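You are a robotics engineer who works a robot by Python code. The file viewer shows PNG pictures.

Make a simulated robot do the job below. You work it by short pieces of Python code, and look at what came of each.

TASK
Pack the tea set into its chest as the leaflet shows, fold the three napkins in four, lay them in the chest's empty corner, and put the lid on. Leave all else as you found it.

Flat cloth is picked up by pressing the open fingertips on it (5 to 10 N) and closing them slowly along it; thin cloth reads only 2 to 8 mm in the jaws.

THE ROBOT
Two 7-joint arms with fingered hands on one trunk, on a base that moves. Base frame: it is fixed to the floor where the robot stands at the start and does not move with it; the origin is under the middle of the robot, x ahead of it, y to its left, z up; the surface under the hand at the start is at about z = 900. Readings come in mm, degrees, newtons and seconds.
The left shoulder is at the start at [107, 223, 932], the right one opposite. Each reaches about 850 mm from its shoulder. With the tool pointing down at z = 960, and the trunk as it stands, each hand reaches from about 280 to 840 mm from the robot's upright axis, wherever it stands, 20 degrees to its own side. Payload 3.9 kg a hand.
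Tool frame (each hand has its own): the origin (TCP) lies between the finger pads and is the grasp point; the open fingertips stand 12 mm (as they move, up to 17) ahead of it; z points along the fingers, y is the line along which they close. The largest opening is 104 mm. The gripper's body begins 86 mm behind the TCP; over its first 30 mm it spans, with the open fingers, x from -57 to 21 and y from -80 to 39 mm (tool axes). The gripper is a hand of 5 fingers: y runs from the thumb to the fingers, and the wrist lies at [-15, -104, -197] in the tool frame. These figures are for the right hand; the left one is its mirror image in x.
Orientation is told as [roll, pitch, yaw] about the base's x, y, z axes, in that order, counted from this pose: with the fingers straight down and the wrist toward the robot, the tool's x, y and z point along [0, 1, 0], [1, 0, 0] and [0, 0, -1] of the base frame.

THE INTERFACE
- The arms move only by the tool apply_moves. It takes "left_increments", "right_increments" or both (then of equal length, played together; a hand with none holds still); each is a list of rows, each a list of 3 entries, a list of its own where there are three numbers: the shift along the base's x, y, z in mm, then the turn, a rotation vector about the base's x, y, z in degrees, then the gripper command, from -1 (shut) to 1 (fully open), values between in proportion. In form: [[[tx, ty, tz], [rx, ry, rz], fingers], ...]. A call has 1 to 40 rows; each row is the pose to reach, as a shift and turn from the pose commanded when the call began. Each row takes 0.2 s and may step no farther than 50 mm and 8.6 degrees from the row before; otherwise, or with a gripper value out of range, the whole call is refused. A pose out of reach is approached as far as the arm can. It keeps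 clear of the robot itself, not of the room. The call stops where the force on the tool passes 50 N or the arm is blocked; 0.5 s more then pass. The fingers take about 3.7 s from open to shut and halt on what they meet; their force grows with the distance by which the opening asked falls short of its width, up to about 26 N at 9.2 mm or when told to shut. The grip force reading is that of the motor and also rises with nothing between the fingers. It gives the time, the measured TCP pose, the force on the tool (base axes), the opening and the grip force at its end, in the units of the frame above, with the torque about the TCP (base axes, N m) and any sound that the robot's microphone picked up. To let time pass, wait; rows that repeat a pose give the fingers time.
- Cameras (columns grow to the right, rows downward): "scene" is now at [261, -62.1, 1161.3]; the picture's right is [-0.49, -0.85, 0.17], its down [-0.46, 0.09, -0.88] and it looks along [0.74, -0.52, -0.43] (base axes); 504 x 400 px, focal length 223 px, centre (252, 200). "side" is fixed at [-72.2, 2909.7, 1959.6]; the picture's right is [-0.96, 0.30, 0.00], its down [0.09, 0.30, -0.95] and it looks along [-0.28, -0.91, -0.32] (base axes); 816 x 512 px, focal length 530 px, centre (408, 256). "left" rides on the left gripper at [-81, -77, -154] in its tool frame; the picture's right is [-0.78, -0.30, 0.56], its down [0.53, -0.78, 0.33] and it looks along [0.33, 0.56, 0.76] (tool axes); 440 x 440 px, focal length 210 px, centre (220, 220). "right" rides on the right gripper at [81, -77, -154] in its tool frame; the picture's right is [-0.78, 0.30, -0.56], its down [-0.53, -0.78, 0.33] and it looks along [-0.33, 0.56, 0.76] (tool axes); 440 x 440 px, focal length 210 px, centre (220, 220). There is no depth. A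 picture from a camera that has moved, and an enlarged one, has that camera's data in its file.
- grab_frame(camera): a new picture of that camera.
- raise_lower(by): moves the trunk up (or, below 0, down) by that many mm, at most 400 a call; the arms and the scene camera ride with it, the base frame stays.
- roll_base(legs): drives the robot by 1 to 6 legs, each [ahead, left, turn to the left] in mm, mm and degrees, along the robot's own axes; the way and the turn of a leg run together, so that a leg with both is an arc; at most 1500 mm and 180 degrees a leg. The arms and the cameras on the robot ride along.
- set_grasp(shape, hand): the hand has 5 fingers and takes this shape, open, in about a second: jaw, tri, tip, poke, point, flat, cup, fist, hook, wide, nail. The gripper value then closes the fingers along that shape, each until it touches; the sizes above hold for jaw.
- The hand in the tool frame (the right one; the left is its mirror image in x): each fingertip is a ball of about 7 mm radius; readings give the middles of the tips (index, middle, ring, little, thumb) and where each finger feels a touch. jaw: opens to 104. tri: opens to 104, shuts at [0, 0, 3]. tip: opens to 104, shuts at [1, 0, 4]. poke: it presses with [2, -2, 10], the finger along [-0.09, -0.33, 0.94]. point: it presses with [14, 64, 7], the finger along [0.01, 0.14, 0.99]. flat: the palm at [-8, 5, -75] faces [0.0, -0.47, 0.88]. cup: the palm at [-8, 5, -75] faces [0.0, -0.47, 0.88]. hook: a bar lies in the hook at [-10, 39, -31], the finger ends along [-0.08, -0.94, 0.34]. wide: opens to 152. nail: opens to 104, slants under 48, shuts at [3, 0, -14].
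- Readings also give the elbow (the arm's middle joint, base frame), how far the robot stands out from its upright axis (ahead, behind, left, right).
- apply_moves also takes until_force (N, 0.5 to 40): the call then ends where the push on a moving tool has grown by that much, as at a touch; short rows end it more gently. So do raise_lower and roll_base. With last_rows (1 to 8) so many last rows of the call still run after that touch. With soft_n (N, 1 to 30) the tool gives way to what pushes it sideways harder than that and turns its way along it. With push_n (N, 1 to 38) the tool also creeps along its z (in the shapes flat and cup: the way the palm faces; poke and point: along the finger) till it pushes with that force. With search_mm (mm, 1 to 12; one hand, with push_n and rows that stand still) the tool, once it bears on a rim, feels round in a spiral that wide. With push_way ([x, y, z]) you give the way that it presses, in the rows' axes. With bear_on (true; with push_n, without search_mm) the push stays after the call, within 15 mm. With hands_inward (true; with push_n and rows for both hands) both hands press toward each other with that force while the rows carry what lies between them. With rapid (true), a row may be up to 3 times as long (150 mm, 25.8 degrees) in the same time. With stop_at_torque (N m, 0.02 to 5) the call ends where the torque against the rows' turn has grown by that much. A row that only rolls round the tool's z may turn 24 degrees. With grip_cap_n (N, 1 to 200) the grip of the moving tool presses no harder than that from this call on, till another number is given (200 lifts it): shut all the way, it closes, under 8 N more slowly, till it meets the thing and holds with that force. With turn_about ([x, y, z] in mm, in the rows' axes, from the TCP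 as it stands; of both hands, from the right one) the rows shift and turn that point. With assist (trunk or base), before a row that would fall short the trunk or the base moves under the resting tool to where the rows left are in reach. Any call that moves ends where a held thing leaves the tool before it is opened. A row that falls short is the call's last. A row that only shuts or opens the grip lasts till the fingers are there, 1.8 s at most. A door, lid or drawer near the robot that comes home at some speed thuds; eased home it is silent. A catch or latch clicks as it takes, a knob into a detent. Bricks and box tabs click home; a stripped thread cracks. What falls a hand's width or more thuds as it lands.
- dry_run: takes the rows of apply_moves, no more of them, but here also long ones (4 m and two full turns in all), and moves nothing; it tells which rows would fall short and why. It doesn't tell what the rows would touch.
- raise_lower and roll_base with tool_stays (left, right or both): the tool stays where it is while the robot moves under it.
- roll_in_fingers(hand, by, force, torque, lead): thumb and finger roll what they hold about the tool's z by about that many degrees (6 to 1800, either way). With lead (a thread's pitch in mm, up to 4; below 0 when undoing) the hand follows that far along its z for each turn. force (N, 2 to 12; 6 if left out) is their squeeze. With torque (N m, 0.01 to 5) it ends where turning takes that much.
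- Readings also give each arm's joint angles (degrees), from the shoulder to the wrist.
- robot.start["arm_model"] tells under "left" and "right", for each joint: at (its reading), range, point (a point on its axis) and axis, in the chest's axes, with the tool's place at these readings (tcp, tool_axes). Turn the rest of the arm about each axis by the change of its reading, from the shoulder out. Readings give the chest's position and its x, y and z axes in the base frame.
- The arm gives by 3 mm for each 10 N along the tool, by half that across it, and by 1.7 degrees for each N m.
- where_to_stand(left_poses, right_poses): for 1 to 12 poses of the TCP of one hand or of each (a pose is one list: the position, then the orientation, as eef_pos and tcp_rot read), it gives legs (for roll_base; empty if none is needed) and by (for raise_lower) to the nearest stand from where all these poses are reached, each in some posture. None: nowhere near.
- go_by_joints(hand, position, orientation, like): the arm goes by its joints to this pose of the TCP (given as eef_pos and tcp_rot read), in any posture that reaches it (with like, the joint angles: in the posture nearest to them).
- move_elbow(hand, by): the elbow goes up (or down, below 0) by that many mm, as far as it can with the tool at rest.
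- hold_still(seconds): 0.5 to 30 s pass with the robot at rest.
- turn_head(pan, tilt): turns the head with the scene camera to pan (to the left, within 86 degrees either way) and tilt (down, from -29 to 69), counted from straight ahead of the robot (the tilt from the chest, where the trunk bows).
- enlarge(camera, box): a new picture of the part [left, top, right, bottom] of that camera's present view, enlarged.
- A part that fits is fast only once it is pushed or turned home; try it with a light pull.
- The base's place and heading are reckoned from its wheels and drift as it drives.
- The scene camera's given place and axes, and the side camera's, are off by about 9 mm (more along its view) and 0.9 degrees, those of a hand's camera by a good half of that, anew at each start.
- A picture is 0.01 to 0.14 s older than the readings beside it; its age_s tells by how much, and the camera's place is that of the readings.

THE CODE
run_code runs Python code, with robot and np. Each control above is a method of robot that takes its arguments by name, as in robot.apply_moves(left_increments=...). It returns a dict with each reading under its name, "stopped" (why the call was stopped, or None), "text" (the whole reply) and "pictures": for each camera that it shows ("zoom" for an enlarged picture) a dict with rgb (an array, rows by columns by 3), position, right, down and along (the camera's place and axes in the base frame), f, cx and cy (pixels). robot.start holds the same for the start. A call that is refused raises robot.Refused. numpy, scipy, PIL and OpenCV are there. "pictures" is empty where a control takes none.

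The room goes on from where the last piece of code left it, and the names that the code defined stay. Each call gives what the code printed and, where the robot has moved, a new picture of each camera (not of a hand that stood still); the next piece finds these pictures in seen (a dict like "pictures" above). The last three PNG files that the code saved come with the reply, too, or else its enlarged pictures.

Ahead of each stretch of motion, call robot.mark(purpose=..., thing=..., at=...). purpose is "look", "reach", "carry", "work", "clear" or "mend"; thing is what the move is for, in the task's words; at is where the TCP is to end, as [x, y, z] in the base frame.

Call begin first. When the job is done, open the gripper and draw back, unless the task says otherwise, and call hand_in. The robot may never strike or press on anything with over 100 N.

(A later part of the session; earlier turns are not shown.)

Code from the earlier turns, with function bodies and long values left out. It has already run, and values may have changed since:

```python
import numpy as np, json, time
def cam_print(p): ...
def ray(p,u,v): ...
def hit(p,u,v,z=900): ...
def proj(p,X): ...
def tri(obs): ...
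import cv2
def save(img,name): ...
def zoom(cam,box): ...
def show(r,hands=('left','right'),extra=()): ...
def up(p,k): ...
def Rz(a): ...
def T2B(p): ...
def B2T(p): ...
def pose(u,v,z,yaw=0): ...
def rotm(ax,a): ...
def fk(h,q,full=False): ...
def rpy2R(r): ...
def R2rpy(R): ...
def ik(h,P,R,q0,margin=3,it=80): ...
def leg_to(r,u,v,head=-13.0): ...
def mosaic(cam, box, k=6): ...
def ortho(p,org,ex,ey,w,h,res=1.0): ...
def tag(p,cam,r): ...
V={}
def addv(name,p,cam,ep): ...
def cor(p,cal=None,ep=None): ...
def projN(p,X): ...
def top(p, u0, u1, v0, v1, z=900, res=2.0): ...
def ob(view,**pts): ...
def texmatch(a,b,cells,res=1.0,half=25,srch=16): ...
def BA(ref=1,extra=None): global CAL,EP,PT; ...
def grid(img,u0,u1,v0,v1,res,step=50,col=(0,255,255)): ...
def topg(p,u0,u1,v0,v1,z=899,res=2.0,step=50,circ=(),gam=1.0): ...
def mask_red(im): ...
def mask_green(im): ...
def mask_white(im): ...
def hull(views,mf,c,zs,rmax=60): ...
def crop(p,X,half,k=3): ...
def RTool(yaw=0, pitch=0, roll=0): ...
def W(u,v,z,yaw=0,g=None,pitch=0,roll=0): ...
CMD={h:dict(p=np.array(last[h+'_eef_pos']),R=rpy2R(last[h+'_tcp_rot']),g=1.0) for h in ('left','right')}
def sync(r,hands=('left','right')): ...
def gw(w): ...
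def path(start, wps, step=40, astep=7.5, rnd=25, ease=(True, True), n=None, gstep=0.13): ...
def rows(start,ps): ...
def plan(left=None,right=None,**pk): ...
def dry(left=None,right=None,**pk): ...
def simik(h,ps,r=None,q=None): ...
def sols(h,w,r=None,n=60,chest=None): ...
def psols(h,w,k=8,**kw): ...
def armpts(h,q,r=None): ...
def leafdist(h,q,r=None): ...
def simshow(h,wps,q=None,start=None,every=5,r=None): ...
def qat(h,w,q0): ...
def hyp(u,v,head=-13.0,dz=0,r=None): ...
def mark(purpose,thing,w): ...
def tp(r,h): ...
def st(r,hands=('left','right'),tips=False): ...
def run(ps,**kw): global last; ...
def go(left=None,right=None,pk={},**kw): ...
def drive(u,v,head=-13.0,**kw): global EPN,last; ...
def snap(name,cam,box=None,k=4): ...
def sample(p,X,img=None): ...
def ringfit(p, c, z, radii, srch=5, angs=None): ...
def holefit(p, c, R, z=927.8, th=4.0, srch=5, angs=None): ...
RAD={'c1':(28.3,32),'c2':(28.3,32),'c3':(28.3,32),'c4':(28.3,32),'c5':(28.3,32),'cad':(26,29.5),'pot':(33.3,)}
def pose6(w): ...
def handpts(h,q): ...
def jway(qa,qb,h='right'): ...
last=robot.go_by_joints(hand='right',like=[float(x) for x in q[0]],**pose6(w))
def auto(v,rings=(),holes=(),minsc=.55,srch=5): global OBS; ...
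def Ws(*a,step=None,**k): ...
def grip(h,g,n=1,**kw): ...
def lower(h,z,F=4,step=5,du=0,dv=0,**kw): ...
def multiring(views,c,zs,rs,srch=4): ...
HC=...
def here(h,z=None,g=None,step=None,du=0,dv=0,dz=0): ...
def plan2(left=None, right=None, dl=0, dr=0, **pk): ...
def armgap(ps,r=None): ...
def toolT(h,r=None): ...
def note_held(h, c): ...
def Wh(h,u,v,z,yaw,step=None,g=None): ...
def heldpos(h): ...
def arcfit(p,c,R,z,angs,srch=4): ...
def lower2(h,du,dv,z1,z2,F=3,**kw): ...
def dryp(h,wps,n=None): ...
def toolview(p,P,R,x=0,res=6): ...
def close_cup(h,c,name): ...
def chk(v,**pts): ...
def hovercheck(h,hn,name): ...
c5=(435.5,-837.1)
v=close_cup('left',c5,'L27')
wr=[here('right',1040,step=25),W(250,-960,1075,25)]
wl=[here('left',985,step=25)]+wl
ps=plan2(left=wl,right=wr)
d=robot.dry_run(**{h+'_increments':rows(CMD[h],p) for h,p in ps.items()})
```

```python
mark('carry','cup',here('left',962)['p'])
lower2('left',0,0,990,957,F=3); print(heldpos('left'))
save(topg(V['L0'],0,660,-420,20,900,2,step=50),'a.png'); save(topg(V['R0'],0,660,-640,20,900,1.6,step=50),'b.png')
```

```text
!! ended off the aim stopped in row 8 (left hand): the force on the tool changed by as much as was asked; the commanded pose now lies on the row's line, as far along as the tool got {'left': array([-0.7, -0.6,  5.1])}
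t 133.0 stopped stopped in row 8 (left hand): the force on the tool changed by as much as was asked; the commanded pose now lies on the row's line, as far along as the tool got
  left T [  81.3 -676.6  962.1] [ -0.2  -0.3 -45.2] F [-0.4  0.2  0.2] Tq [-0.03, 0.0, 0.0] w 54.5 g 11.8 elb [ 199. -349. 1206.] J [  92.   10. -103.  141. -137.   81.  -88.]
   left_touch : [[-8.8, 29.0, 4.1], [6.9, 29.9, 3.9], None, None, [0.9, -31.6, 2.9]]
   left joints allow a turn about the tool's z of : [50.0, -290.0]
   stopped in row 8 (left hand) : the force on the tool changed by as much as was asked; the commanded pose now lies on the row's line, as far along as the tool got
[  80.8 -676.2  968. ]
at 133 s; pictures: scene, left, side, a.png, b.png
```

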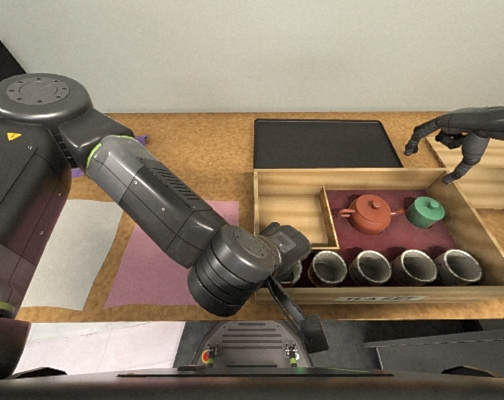

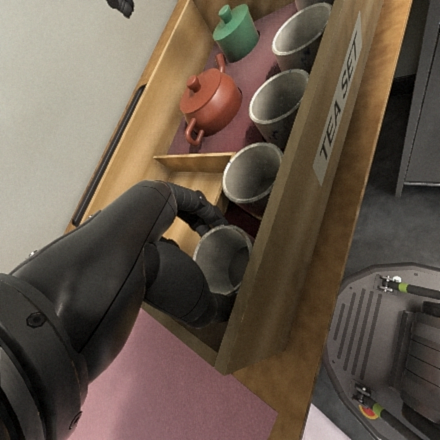

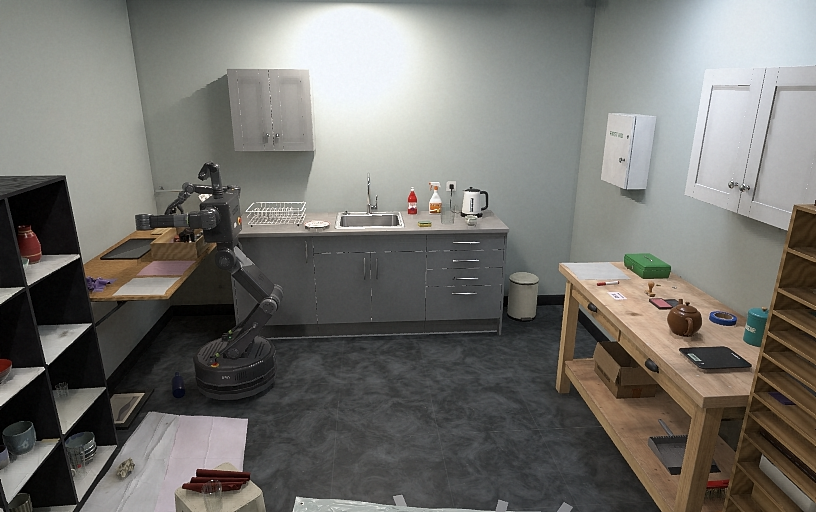

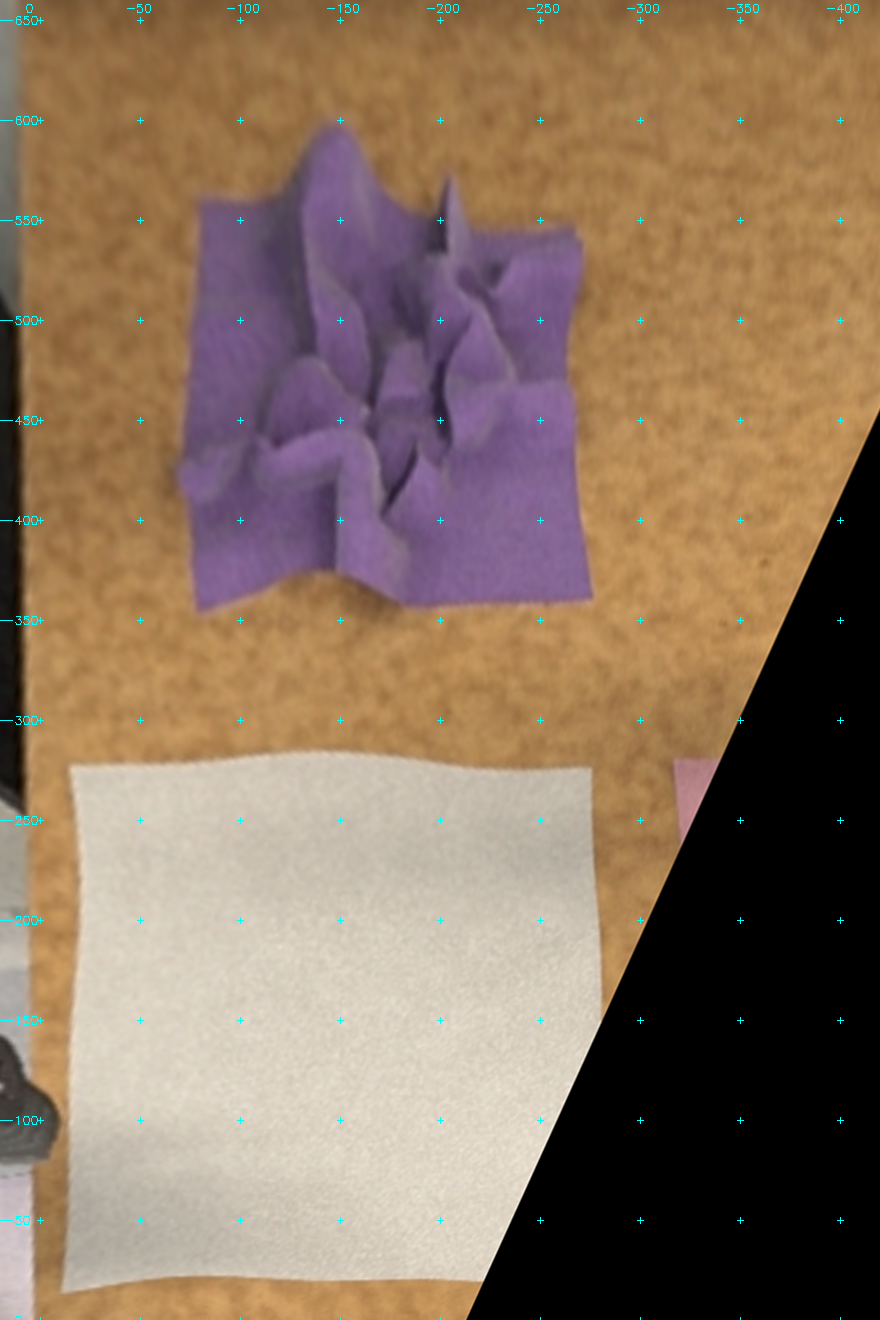

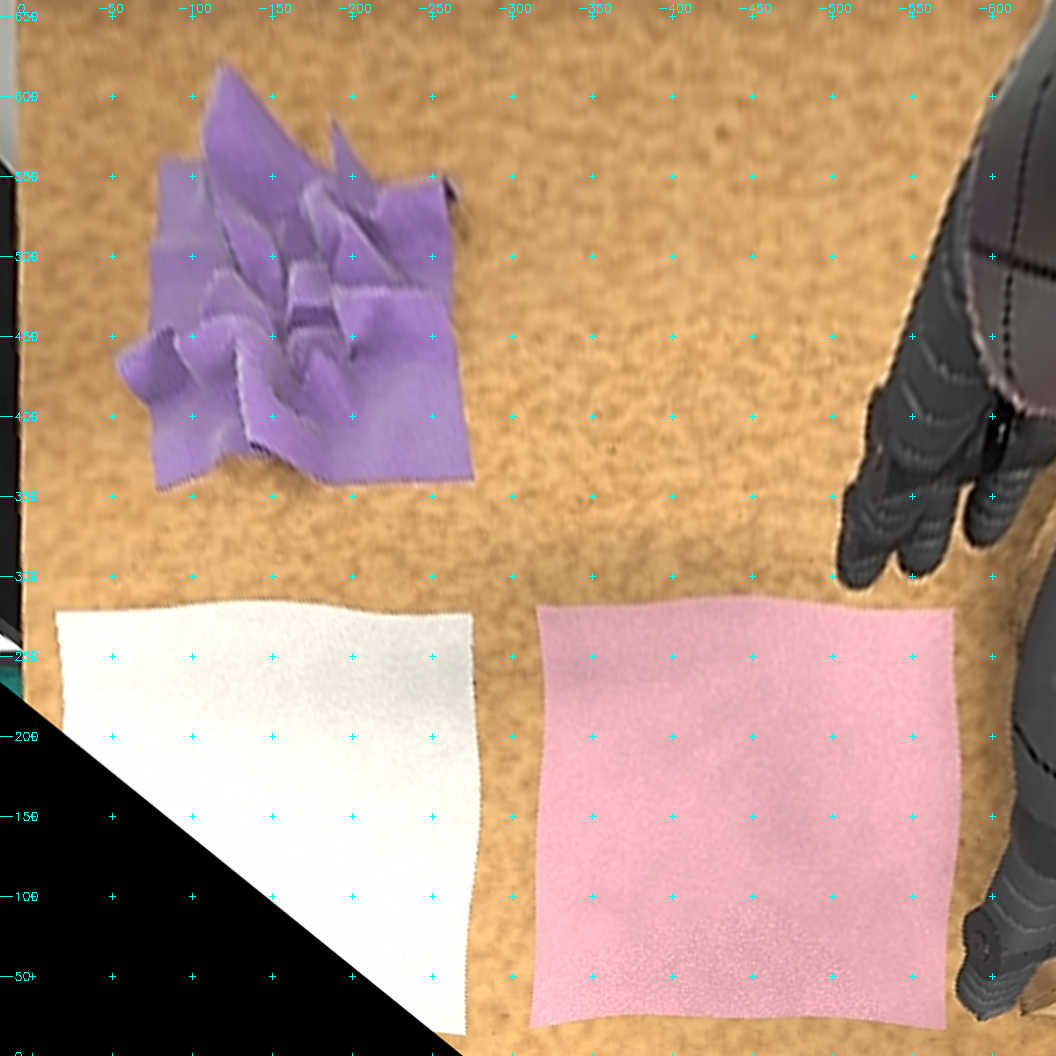

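```python
mark('clear','cup',here('left',1045)['p'])
grip('left',gw(69)); st(last,['left'])
sync(last)
wl=[here('left',1040,step=25),W(270,-590,1075,-8,g=gw(52))]
wr=[W(270,-830,1075,8,g=gw(52))]
ps=plan2(left=wl,right=wr,dr=3)
d=robot.dry_run(**{h+'_increments':rows(CMD[h],p) for h,p in ps.items()}); print(d['text'].split('\n')[0])
X,e=tri([(cor(V['L2']),274,262),(cor(V['R2']),35,110)]); print('shelf?',B2T(X),e, B2T(hit(cor(V['L2']),274,262,900)),B2T(hit(cor(V['R2']),35,110,900)))
if armgap(ps)>10 and 'every row' in d['text']:
    mark('reach','pink napkin',wl[-1]); run(ps); st(last)
    snap('S29','scene',[230,150,504,320],5); save(V['S29']['rgb'],'a.png')
    mark('reach','pink napkin',T2B([160,-330,1075]))
    drive(-250,-352); st(last)
```

```text
t 135.1 stopped None
  left T [  81.6 -675.7  961.7] [ -0.2  -0.3 -45.2] F [-0.1  0.1  0. ] Tq [-0.01, 0.0, 0.0] w 69.4 g 0.0 elb [ 198. -348. 1206.] J [  92.   10. -103.  141. -137.   80.  -88.]
   left_mean force : [-0.23, 0.16, -0.01]
   right_mean force : [-0.13, -0.11, -0.15]
   left joints allow a turn about the tool's z of : [50.0, -290.0]
every row is in reach
shelf? [272.   15.4 892.6] [4.701134915989302, 4.701134915989104] [274.1  10.7 900. ] [264.1  12.3 900. ]
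arm gap 57 {'left': 'err 0.5 leaf 583', 'right': 'err 0.1 leaf 221'}
t 138.4 stopped None
  left T [ 270.  -590.4 1074.3] [ 0.  0. -8.] F [-0.2  0.3  0.1] Tq [-0.04, 0.0, -0.02] w 52.0 g 0.1 elb [ 166. -257. 1271.] J [ 103.   27.  -90.  121. -115.   87.  -93.]
  right T [ 269.5 -830.2 1074.7] [0.1 0.2 8.1] F [-0.2 -0.  -0.1] Tq [0.0, -0.04, 0.0] w 52.0 g 0.1 elb [   26. -1124.  1242.] J [104.  65. -90. 130.  70. -76.  60.]
   left joints allow a turn about the tool's z of : [60.0, -310.0]
   right joints allow a turn about the tool's z of : [140.0, -220.0]
base [-259.4 -358.8    0. ] -13.1 None
t 141.1 stopped None
  left T [ 157.2 -335.2 1074.8] [ 0.1  0.  -7.4] F [-0.4  0.6  0.2] Tq [-0.05, 0.01, -0.01] w 52.0 g 0.1 elb [  42.   16. 1262.] J [ 102.   31.  -90.  120. -115.   84.  -97.]
  right T [ 157.6 -574.8 1075.5] [-0.3  0.1  8.3] F [0.6 0.4 0.6] Tq [-0.05, 0.13, 0.0] w 52.0 g 0.1 elb [ -59. -855. 1246.] J [103.  59. -91. 127.  69. -77.  62.]
at 141 s; pictures: scene, right, left, side, a.png
```

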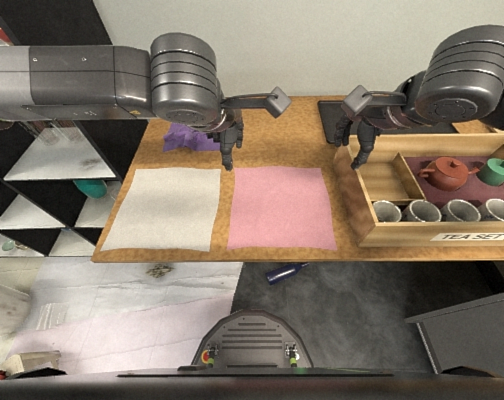

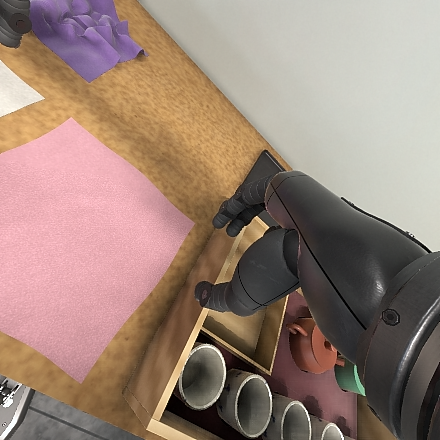

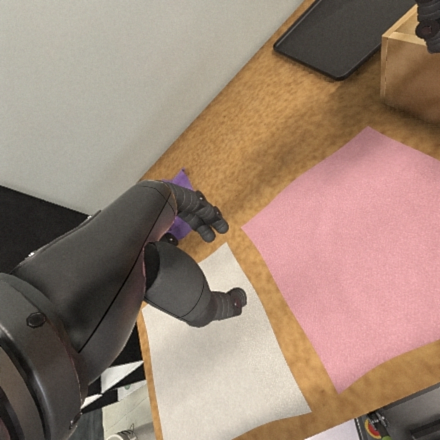

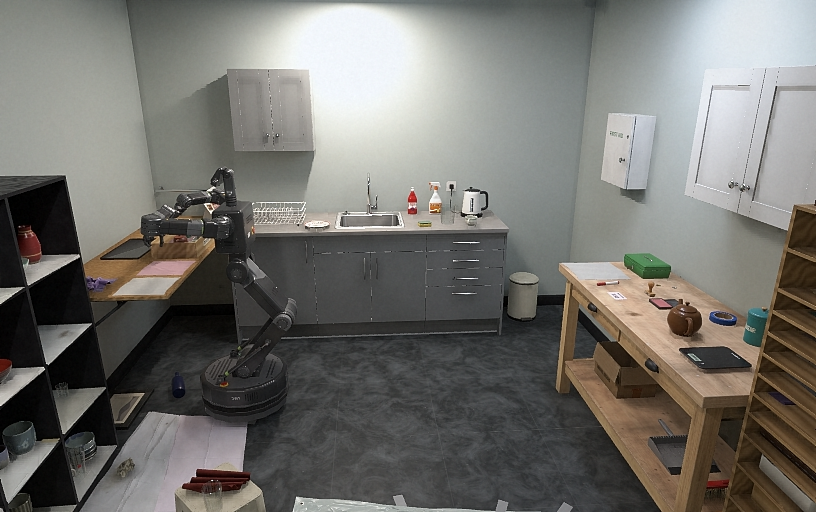

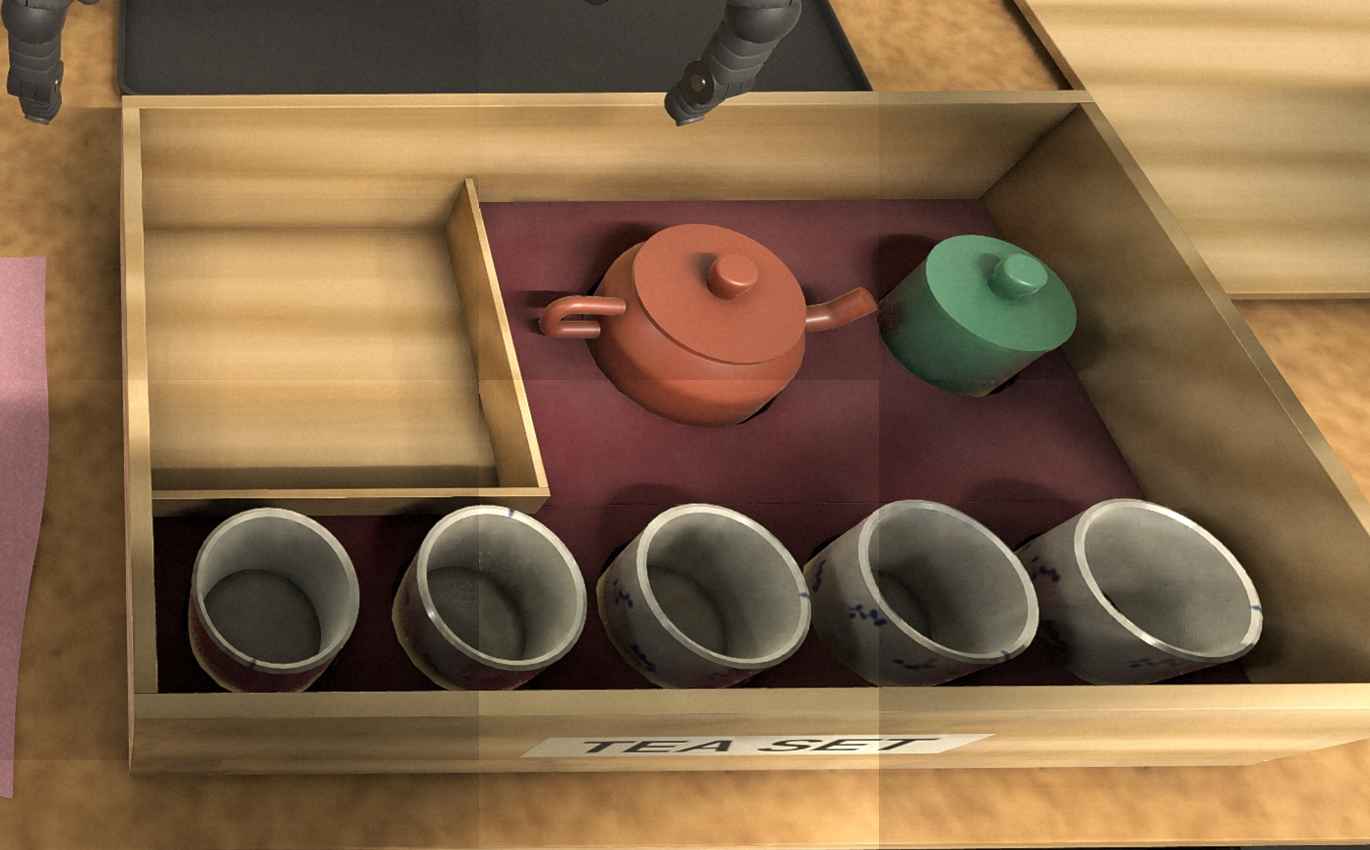

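```python
snap('S30','scene',[85,120,440,275],4); snap('R30','right',[0,0,280,440],3); snap('L30','left',[140,20,440,440],3)
save(topg(V['S30'],0,320,-640,20,900,2.2,step=20),'a.png')
save(np.hstack([topg(V['L30'],0,320,-640,-290,900,2.2,step=20),topg(V['R30'],0,320,-640,-290,900,2.2,step=20)]),'b.png')
save(np.hstack([topg(V['S30'],0,320,-830,-590,1002.5,2.5,step=20),topg(V['R30'],0,320,-830,-590,1002.5,2.5,step=20)]),'c.png')
```

```text
at 141 s; pictures: a.png, b.png, c.png
```

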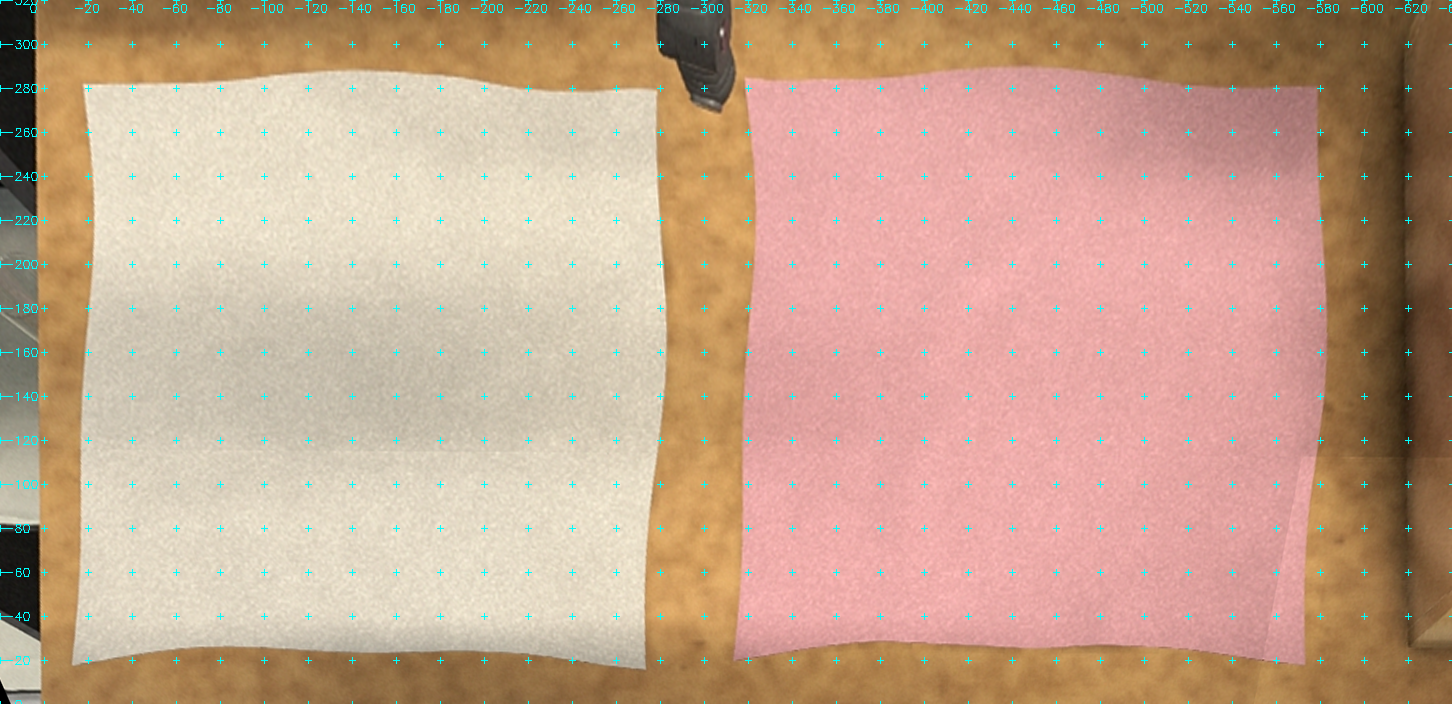

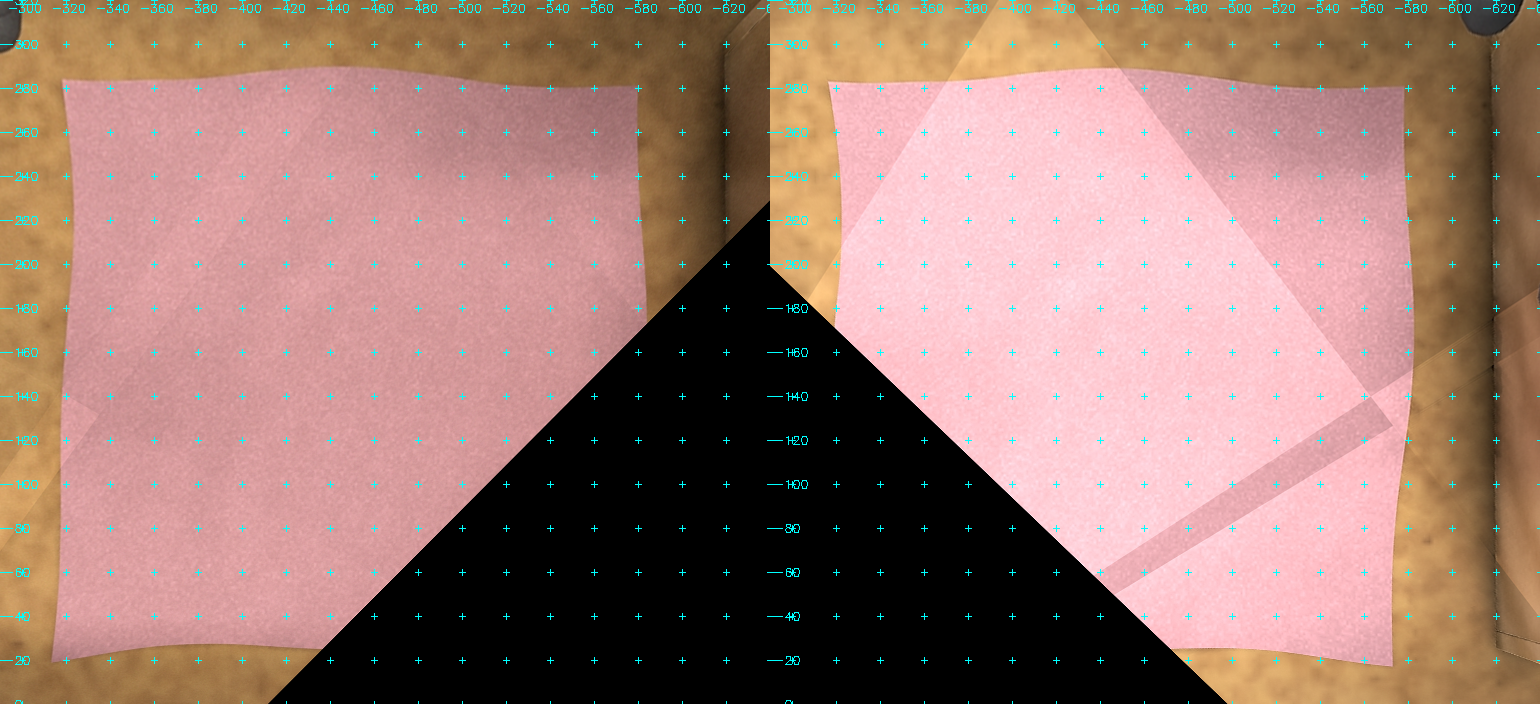

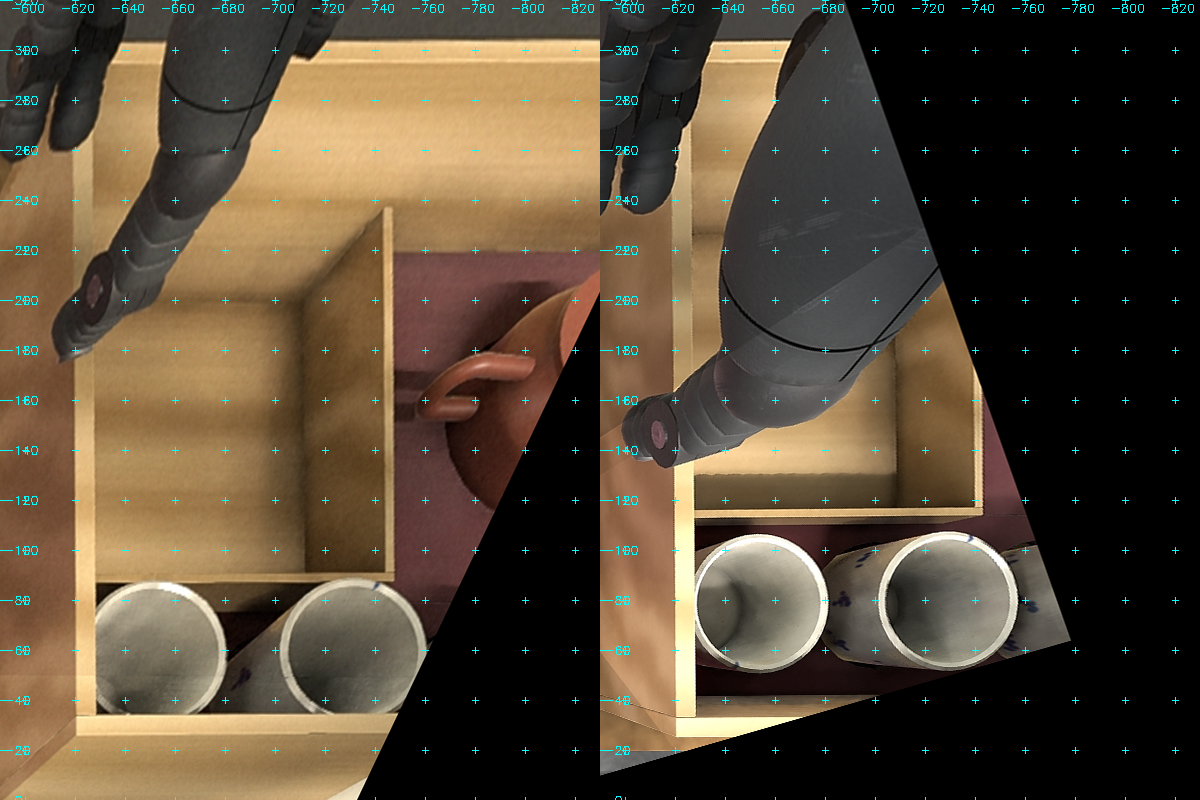

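```python
sync(last)
PL=(154,-341); PR=(152,-556)
wl=[W(*PL,960,-8),Ws(*PL,916,-8,step=15)]; wr=[W(*PR,1040,8),W(*PR,960,8),Ws(*PR,916,8,step=15)]
ps=plan(left=wl,right=wr)
d=robot.dry_run(**{h+'_increments':rows(CMD[h],p) for h,p in ps.items()}); print(d['text'].split('\n')[0]); armgap(ps)
if 'every row' in d['text']:
    mark('reach','pink napkin',wl[-1]); run(ps,grip_cap_n=200); st(last)
    run({h:[dict(CMD[h])]*4 for h in ('left','right')},push_n=7); st(last,tips=True)
    zl=zoom('left',[150,170,330,350]); zr=zoom('right',[130,170,310,350]); save(cv2.resize(np.hstack([zl['rgb'],zr['rgb']]),None,fx=1.6,fy=1.6),'a.png')
```

```text
every row is in reach
arm gap 32 {'left': 'err 0.5 leaf 850', 'right': 'err 0.4 leaf 451'}
t 143.9 stopped None
  left T [ 153.  -340.2  914.4] [ 0.3 -0.3 -8. ] F [-0.3  0.1  0.1] Tq [-0.02, -0.01, 0.0] w 52.0 g 0.1 elb [  54.   -1. 1176.] J [  86.   28. -105.  118. -140.   75.  -87.]
  right T [ 150.2 -555.4  915.2] [-0.1 -0.1  8.3] F [-0.1 -0.  -0.1] Tq [-0.01, -0.03, 0.0] w 52.0 g 0.2 elb [ -43. -844. 1176.] J [  83.   56. -101.  126.   40.  -66.   75.]
   left joints allow a turn about the tool's z of : [60.0, -290.0]
   right joints allow a turn about the tool's z of : [100.0, -230.0]
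!! ended off the aim None {'left': array([-0.7,  0.2, -3.7]), 'right': array([-1.2,  0.6, -4. ])}
t 145.3 stopped None
  left T [ 153.3 -340.8  912.3] [ 0.2 -0.3 -8. ] F [0.4 0.1 9.1] Tq [0.1, 0.27, 0.01] w 52.1 g 0.0 elb [  54.   -2. 1175.] J [  86.   28. -105.  117. -140.   75.  -87.]
    tips [[-9.2, 32.9, 3.9], [8.9, 32.9, 4.3], [24.5, -6.8, -54.3], [35.6, -8.0, -61.5], [1.4, -33.8, 2.6]]
  right T [ 150.8 -555.4  912. ] [-0.1 -0.2  8.3] F [-0.6 -0.8  9. ] Tq [-0.04, 0.07, -0.02] w 52.3 g 0.2 elb [ -42. -843. 1174.] J [  83.   56. -101.  126.   39.  -66.   75.]
    tips [[9.0, 32.5, 4.4], [-8.5, 31.8, 4.2], [-24.9, -7.8, -54.6], [-37.7, -8.0, -61.6], [-0.1, -34.6, 3.0]]
   left_mean force : [0.11, 0.36, 5.6]
   left_touch : [None, None, None, None, [-3.3, -38.1, 12.0]]
   right_mean force : [-0.44, -0.48, 5.61]
   left joints allow a turn about the tool's z of : [60.0, -290.0]
   right joints allow a turn about the tool's z of : [100.0, -230.0]
at 145 s; pictures: scene, right, left, side, a.png
```

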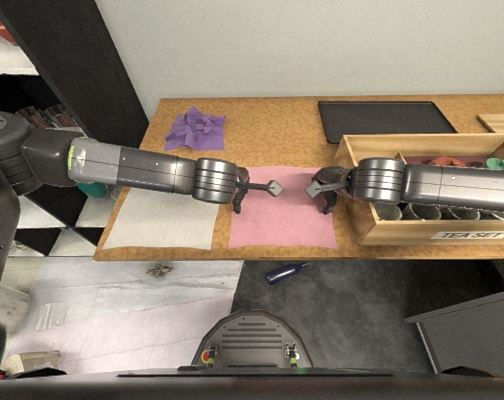

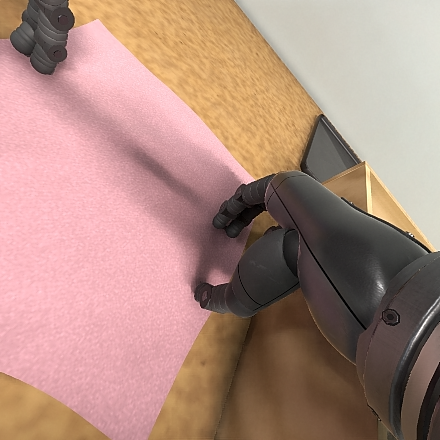

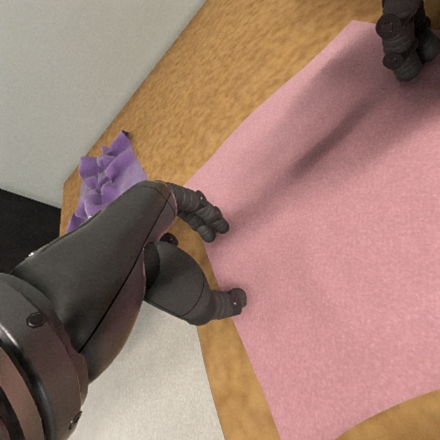

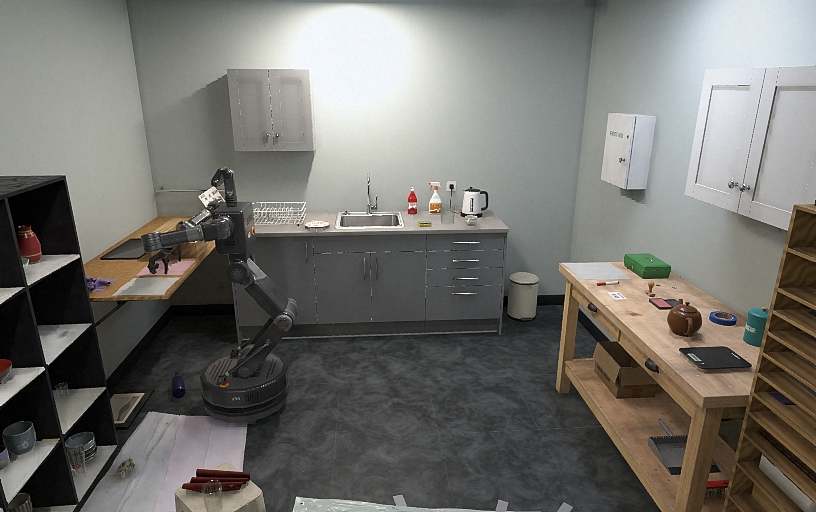

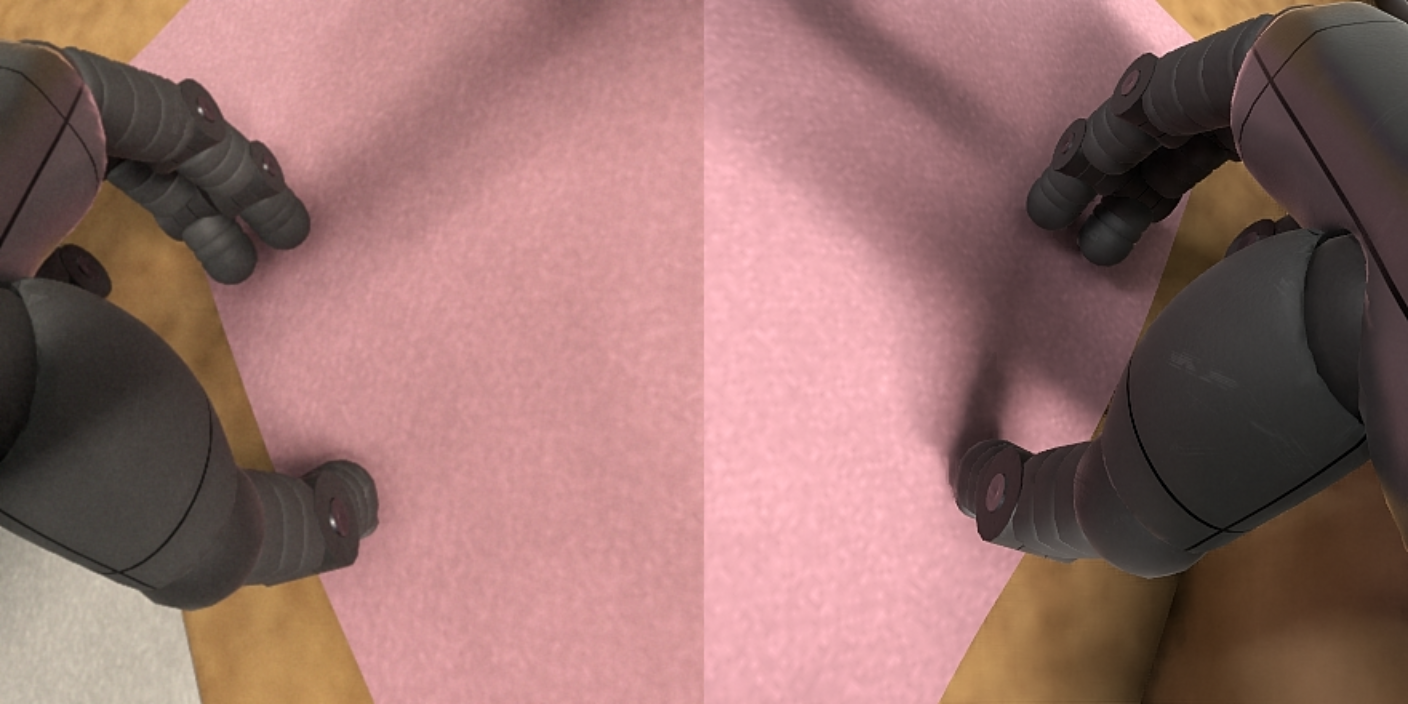

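```python
def tilt(w,deg):
    # deg>0 lowers the fingers' side, raises the thumb's
    return dict(w,R=w['R']@rotm([1,0,0],np.radians(deg)))
def bal(h):
    p,R=toolT(h); F=R.T@np.array(last[h+'_ft_force']); T=R.T@np.array(last[h+'_ft_torque'])*1000
    print(h,'push %.1f'%-F[2],'centre of pressure y %.0f x %.0f'%((T[0]+11*F[1])/F[2],(-T[1]+11*F[0])/F[2]),'Fy %.1f'%F[1])
bal('left'); bal('right')
print((tilt(CMD['left'],1)['R']@[0,33,0])[2])
mark('work','pink napkin',CMD['left'])
run({'left':[tilt(CMD['left'],1.0)]*3,'right':[tilt(CMD['right'],0.2)]*3},push_n=7); st(last,tips=True); bal('left'); bal('right')
```

```text
left push 9.1 centre of pressure y -32 x -1 Fy 0.4
right push 9.0 centre of pressure y -7 x -4 Fy -0.7
-0.4031575188521846
t 146.4 stopped None
  left T [ 153.3 -341.1  912.2] [ 0.   0.1 -8. ] F [-0.2 -0.   7.8] Tq [-0.11, -0.23, -0.03] w 52.2 g 0.1 elb [  54.   -1. 1175.] J [  86.   28. -105.  117. -139.   74.  -88.]
    tips [[-9.2, 32.9, 3.9], [8.9, 32.9, 4.3], [24.5, -6.8, -54.3], [35.6, -8.0, -61.5], [0.6, -33.7, 2.9]]
  right T [ 150.  -555.8  912.3] [-0.2 -0.2  8.3] F [-0.7 -1.6  7.8] Tq [-0.03, 0.12, -0.01] w 51.9 g 0.0 elb [ -43. -843. 1174.] J [  83.   56. -101.  126.   39.  -66.   75.]
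    tips [[9.0, 32.5, 4.4], [-7.8, 33.2, 4.6], [-24.9, -7.8, -54.6], [-37.7, -8.0, -61.6], [-0.9, -34.4, 3.2]]
   left_mean force : [-0.13, 0.08, 7.06]
   right_mean force : [-0.89, -1.2, 7.61]
   left joints allow a turn about the tool's z of : [60.0, -290.0]
   right joints allow a turn about the tool's z of : [100.0, -230.0]
left push 7.8 centre of pressure y 33 x -2 Fy -0.2
right push 7.8 centre of pressure y -14 x -3 Fy -0.9
at 146 s; pictures: scene, side
```

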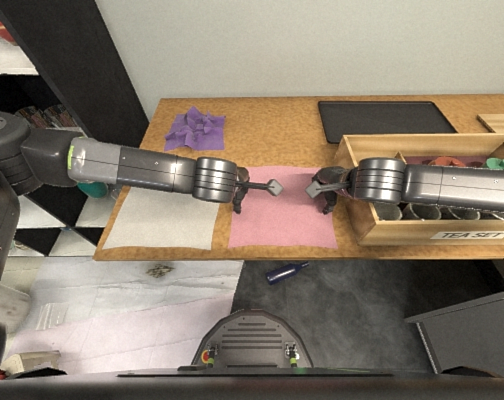

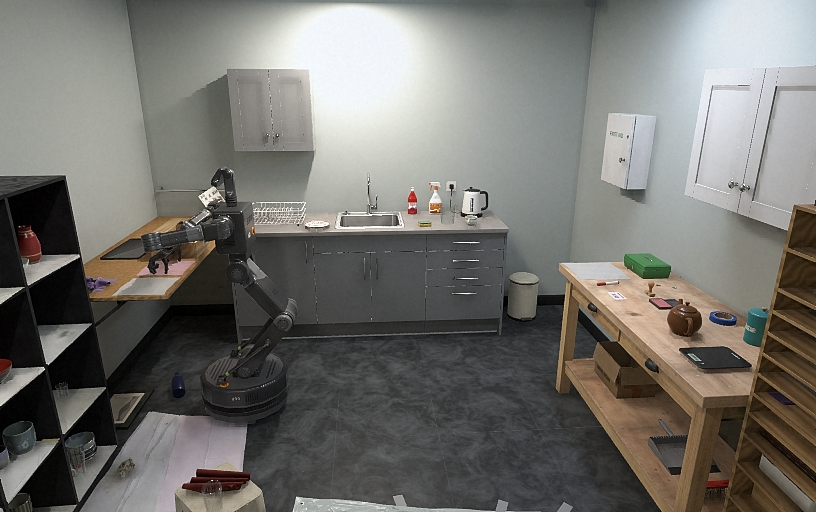

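```python
def closing(h,w0,n,base=None):
    b=base or CMD[h]; ws=list(np.linspace(w0,12,n+1)[1:])+[0,0]
    return [dict(b,g=gw(w)) for w in ws]
mark('work','pink napkin',CMD['left'])
run({'left':closing('left',52,9,tilt(CMD['left'],-0.5)),'right':closing('right',52,9)},push_n=7); st(last,tips=True)
def both(name,k=1.6):
    zl=zoom('left',[150,170,330,350]); zr=zoom('right',[130,170,310,350]); save(cv2.resize(np.hstack([zl['rgb'],zr['rgb']]),None,fx=k,fy=k),name)
both('a.png')
snap('S31','scene',[210,150,360,270],6); save(V['S31']['rgb'],'b.png')
```

```text
!! ended off the aim stopped in row 3 (left hand): the held thing left the tool; the commanded pose is now the measured one {'left': array([1.2, 1.2, 0. ]), 'right': array([ 0.1,  1.4, -1.2])}
t 147.9 stopped stopped in row 3 (left hand): the held thing left the tool; the commanded pose is now the measured one
  left T [ 154.4 -339.9  912.2] [ 0.  -0.7 -8. ] F [0.1 0.4 4.5] Tq [-0.02, -0.03, -0.01] w 40.0 g 0.0 elb [  53.    0. 1174.] J [  86.   28. -105.  117. -140.   75.  -87.]
    tips [[-9.3, 33.5, 5.6], [8.8, 27.3, 4.2], [24.6, -7.1, -56.4], [35.8, -9.0, -62.7], [0.4, -27.4, 2.8]]
  right T [ 150.1 -554.5  911.1] [ 0.  -0.3  8.2] F [-1.  -0.1  2.5] Tq [-0.01, 0.0, -0.02] w 17.8 g 5.7 elb [ -43. -843. 1172.] J [  82.   56. -101.  126.   39.  -66.   76.]
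    tips [[8.0, 12.8, 2.8], [-9.6, 12.8, 3.1], [-24.1, -7.1, -63.6], [-36.9, -6.1, -70.5], [0.5, -9.9, 1.1]]
   left_mean force : [0.53, -0.85, 3.65]
   right_mean force : [0.7, 0.84, 3.2]
   left joints allow a turn about the tool's z of : [60.0, -290.0]
   right joints allow a turn about the tool's z of : [100.0, -230.0]
   stopped in row 3 (left hand) : the held thing left the tool; the commanded pose is now the measured one
at 148 s; pictures: scene, right, left, side, a.png, b.png
```

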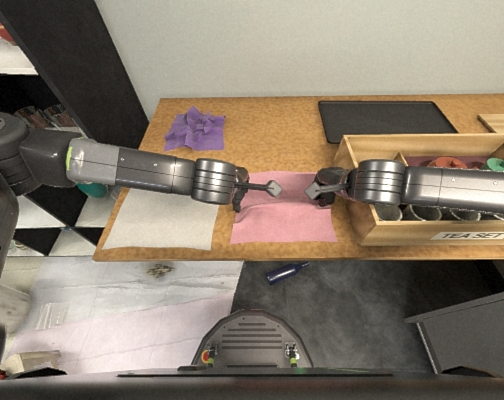

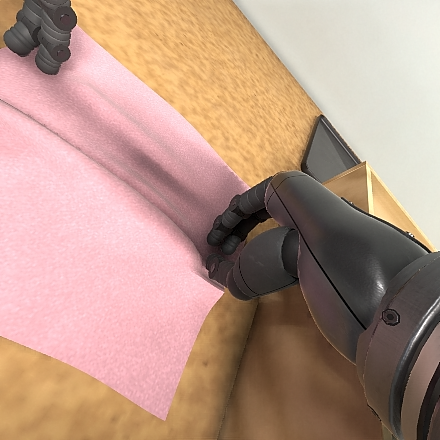

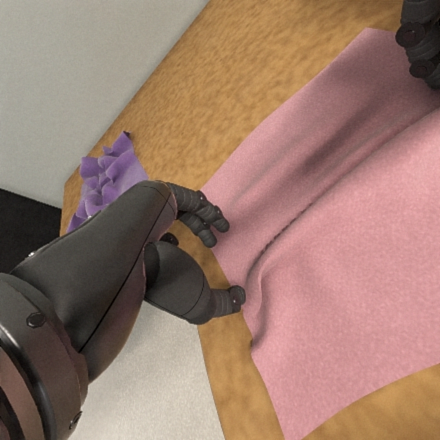

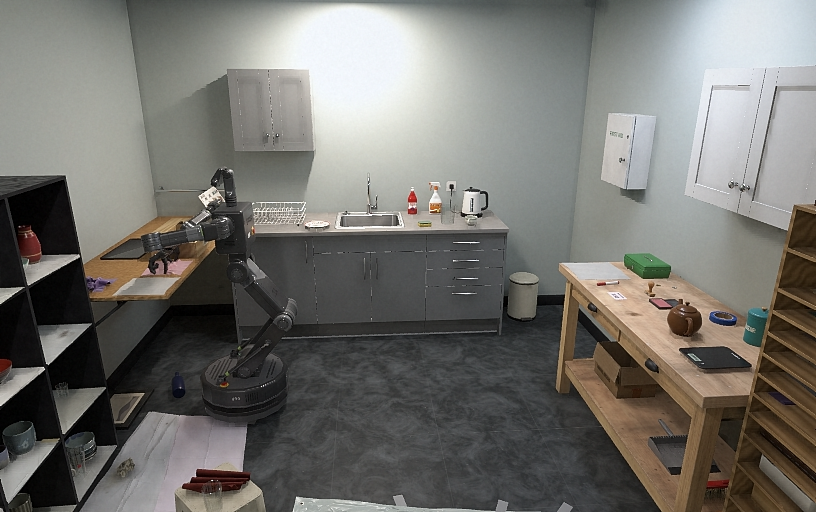

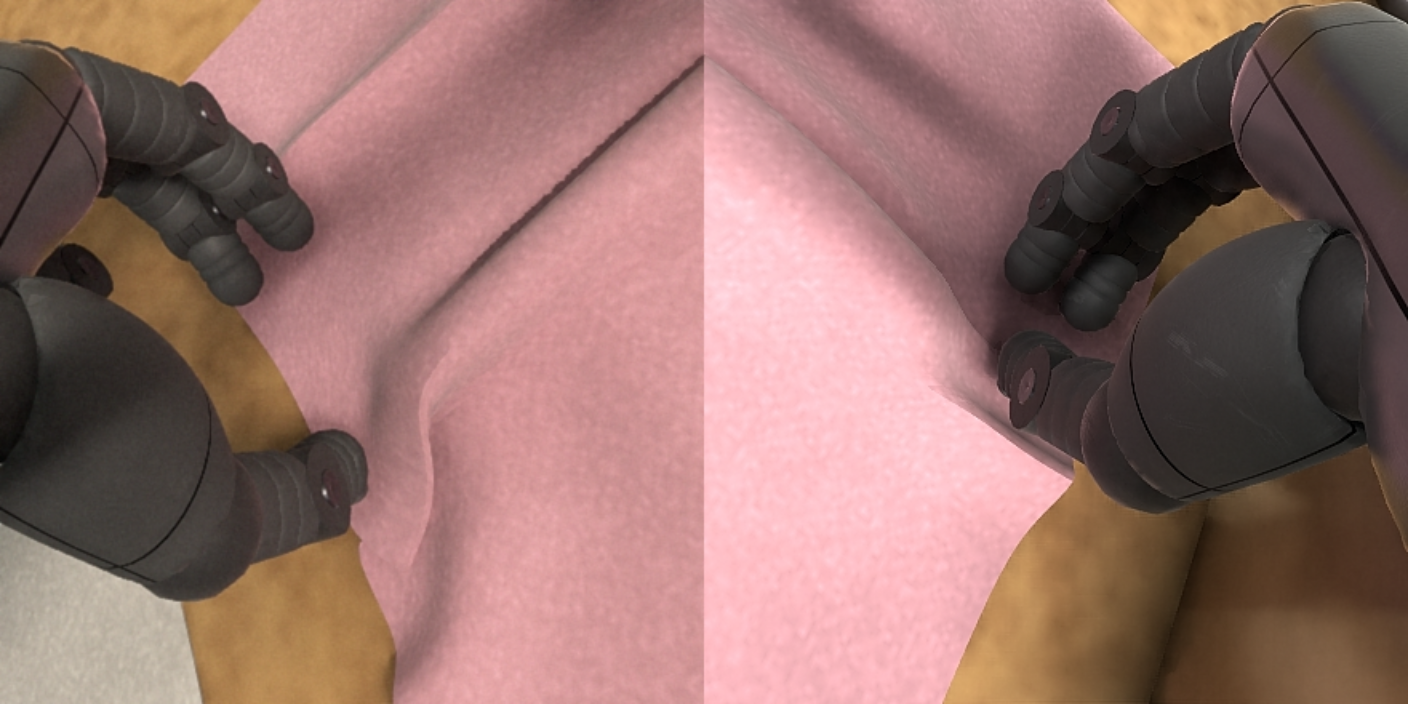

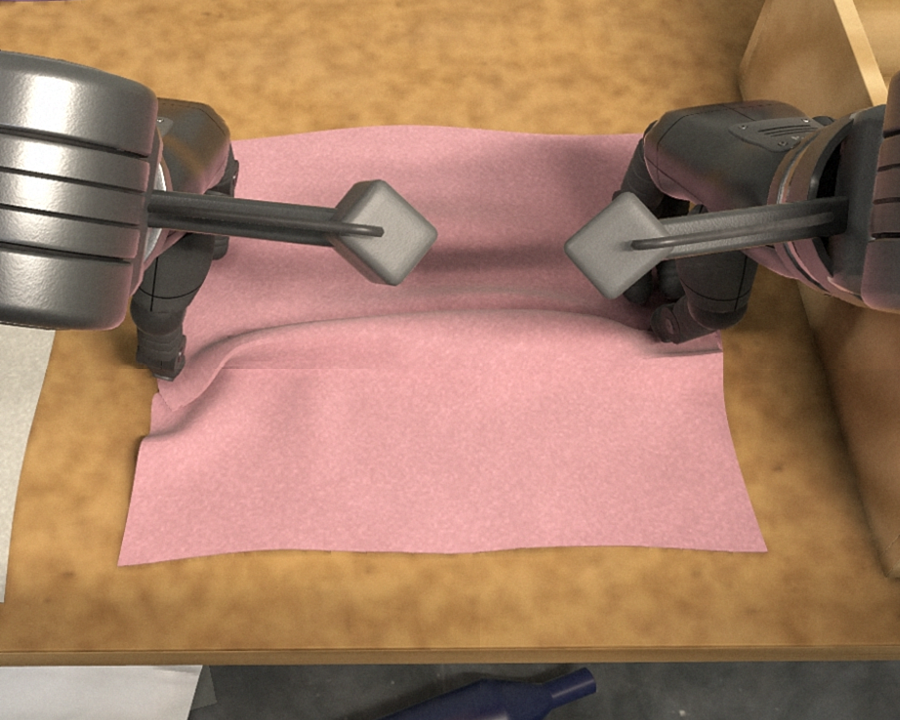

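```python
print(last['text'])
z1=zoom('right',[175,215,255,305]); z2=zoom('scene',[305,185,345,220]); z3=zoom('left',[380,20,440,110])
save(np.hstack([cv2.resize(z1['rgb'],(800,800)),cv2.resize(z3['rgb'],(800,800))]),'a.png'); save(cv2.resize(z2['rgb'],None,fx=2,fy=2),'b.png')
snap('L31','left',[140,20,440,440],3); snap('R31','right',[0,0,280,440],3)
save(np.hstack([topg(V['S31'],0,320,-620,-290,900,1.7,step=20),topg(V['L31'],0,320,-620,-290,900,1.7,step=20),topg(V['R31'],0,320,-620,-290,900,1.7,step=20)]),'c.png')
```

```text
time: 147.9
left_eef_pos: [455.0, -265.9, 912.2]
left_tcp_rot: [0.0, -0.7, -21.0]
left_ft_force: [0.2, 0.4, 4.5]
left_mean force: [0.53, -0.85, 3.65]
left_ft_torque: [-0.02, -0.03, -0.01]
left_width: 40.0
left_grip_force: 0.0
left_shape: tri
left_fingertips: [[-9.3, 33.5, 5.6], [8.8, 27.3, 4.2], [24.6, -7.1, -56.4], [35.8, -9.0, -62.7], [0.4, -27.4, 2.8]]
left_joint angles: [85.8, 28.0, -104.9, 117.4, -140.5, 74.7, -86.8]
left_elbow: [433.0, 88.0, 1174.0]
right_eef_pos: [402.5, -474.0, 911.1]
right_tcp_rot: [0.0, -0.3, -4.8]
right_ft_force: [-1.0, 0.1, 2.5]
right_mean force: [0.7, 0.84, 3.2]
right_ft_torque: [-0.01, 0.0, -0.02]
right_width: 17.8
right_grip_force: 5.7
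right_shape: tri
right_fingertips: [[8.0, 12.8, 2.8], [-9.6, 12.8, 3.1], [-24.1, -7.1, -63.6], [-36.9, -6.1, -70.5], [0.5, -9.9, 1.1]]
right_joint angles: [82.3, 56.0, -101.2, 126.2, 38.6, -66.0, 75.8]
right_elbow: [149.0, -712.0, 1172.0]
left joints allow a turn about the tool's z of: [60.0, -290.0]
right joints allow a turn about the tool's z of: [100.0, -230.0]
trunk travel left (down, up): [-321.0, 70.0]
robot x, y, heading: [53.7, -195.4, -12.7]
stands out: [480.0, 360.0, 410.0, 570.0]
chest position: [4.1, -201.9, 1208.2]
chest axes: [[0.9754, -0.2202, -0.0049], [0.2202, 0.9753, 0.0148], [0.0015, -0.0155, 0.9999]]
head pan, tilt: [-0.1, 54.0]
stopped in row 3 (left hand): the held thing left the tool; the commanded pose is now the measured one
at 148 s; pictures: a.png, b.png, c.png
```

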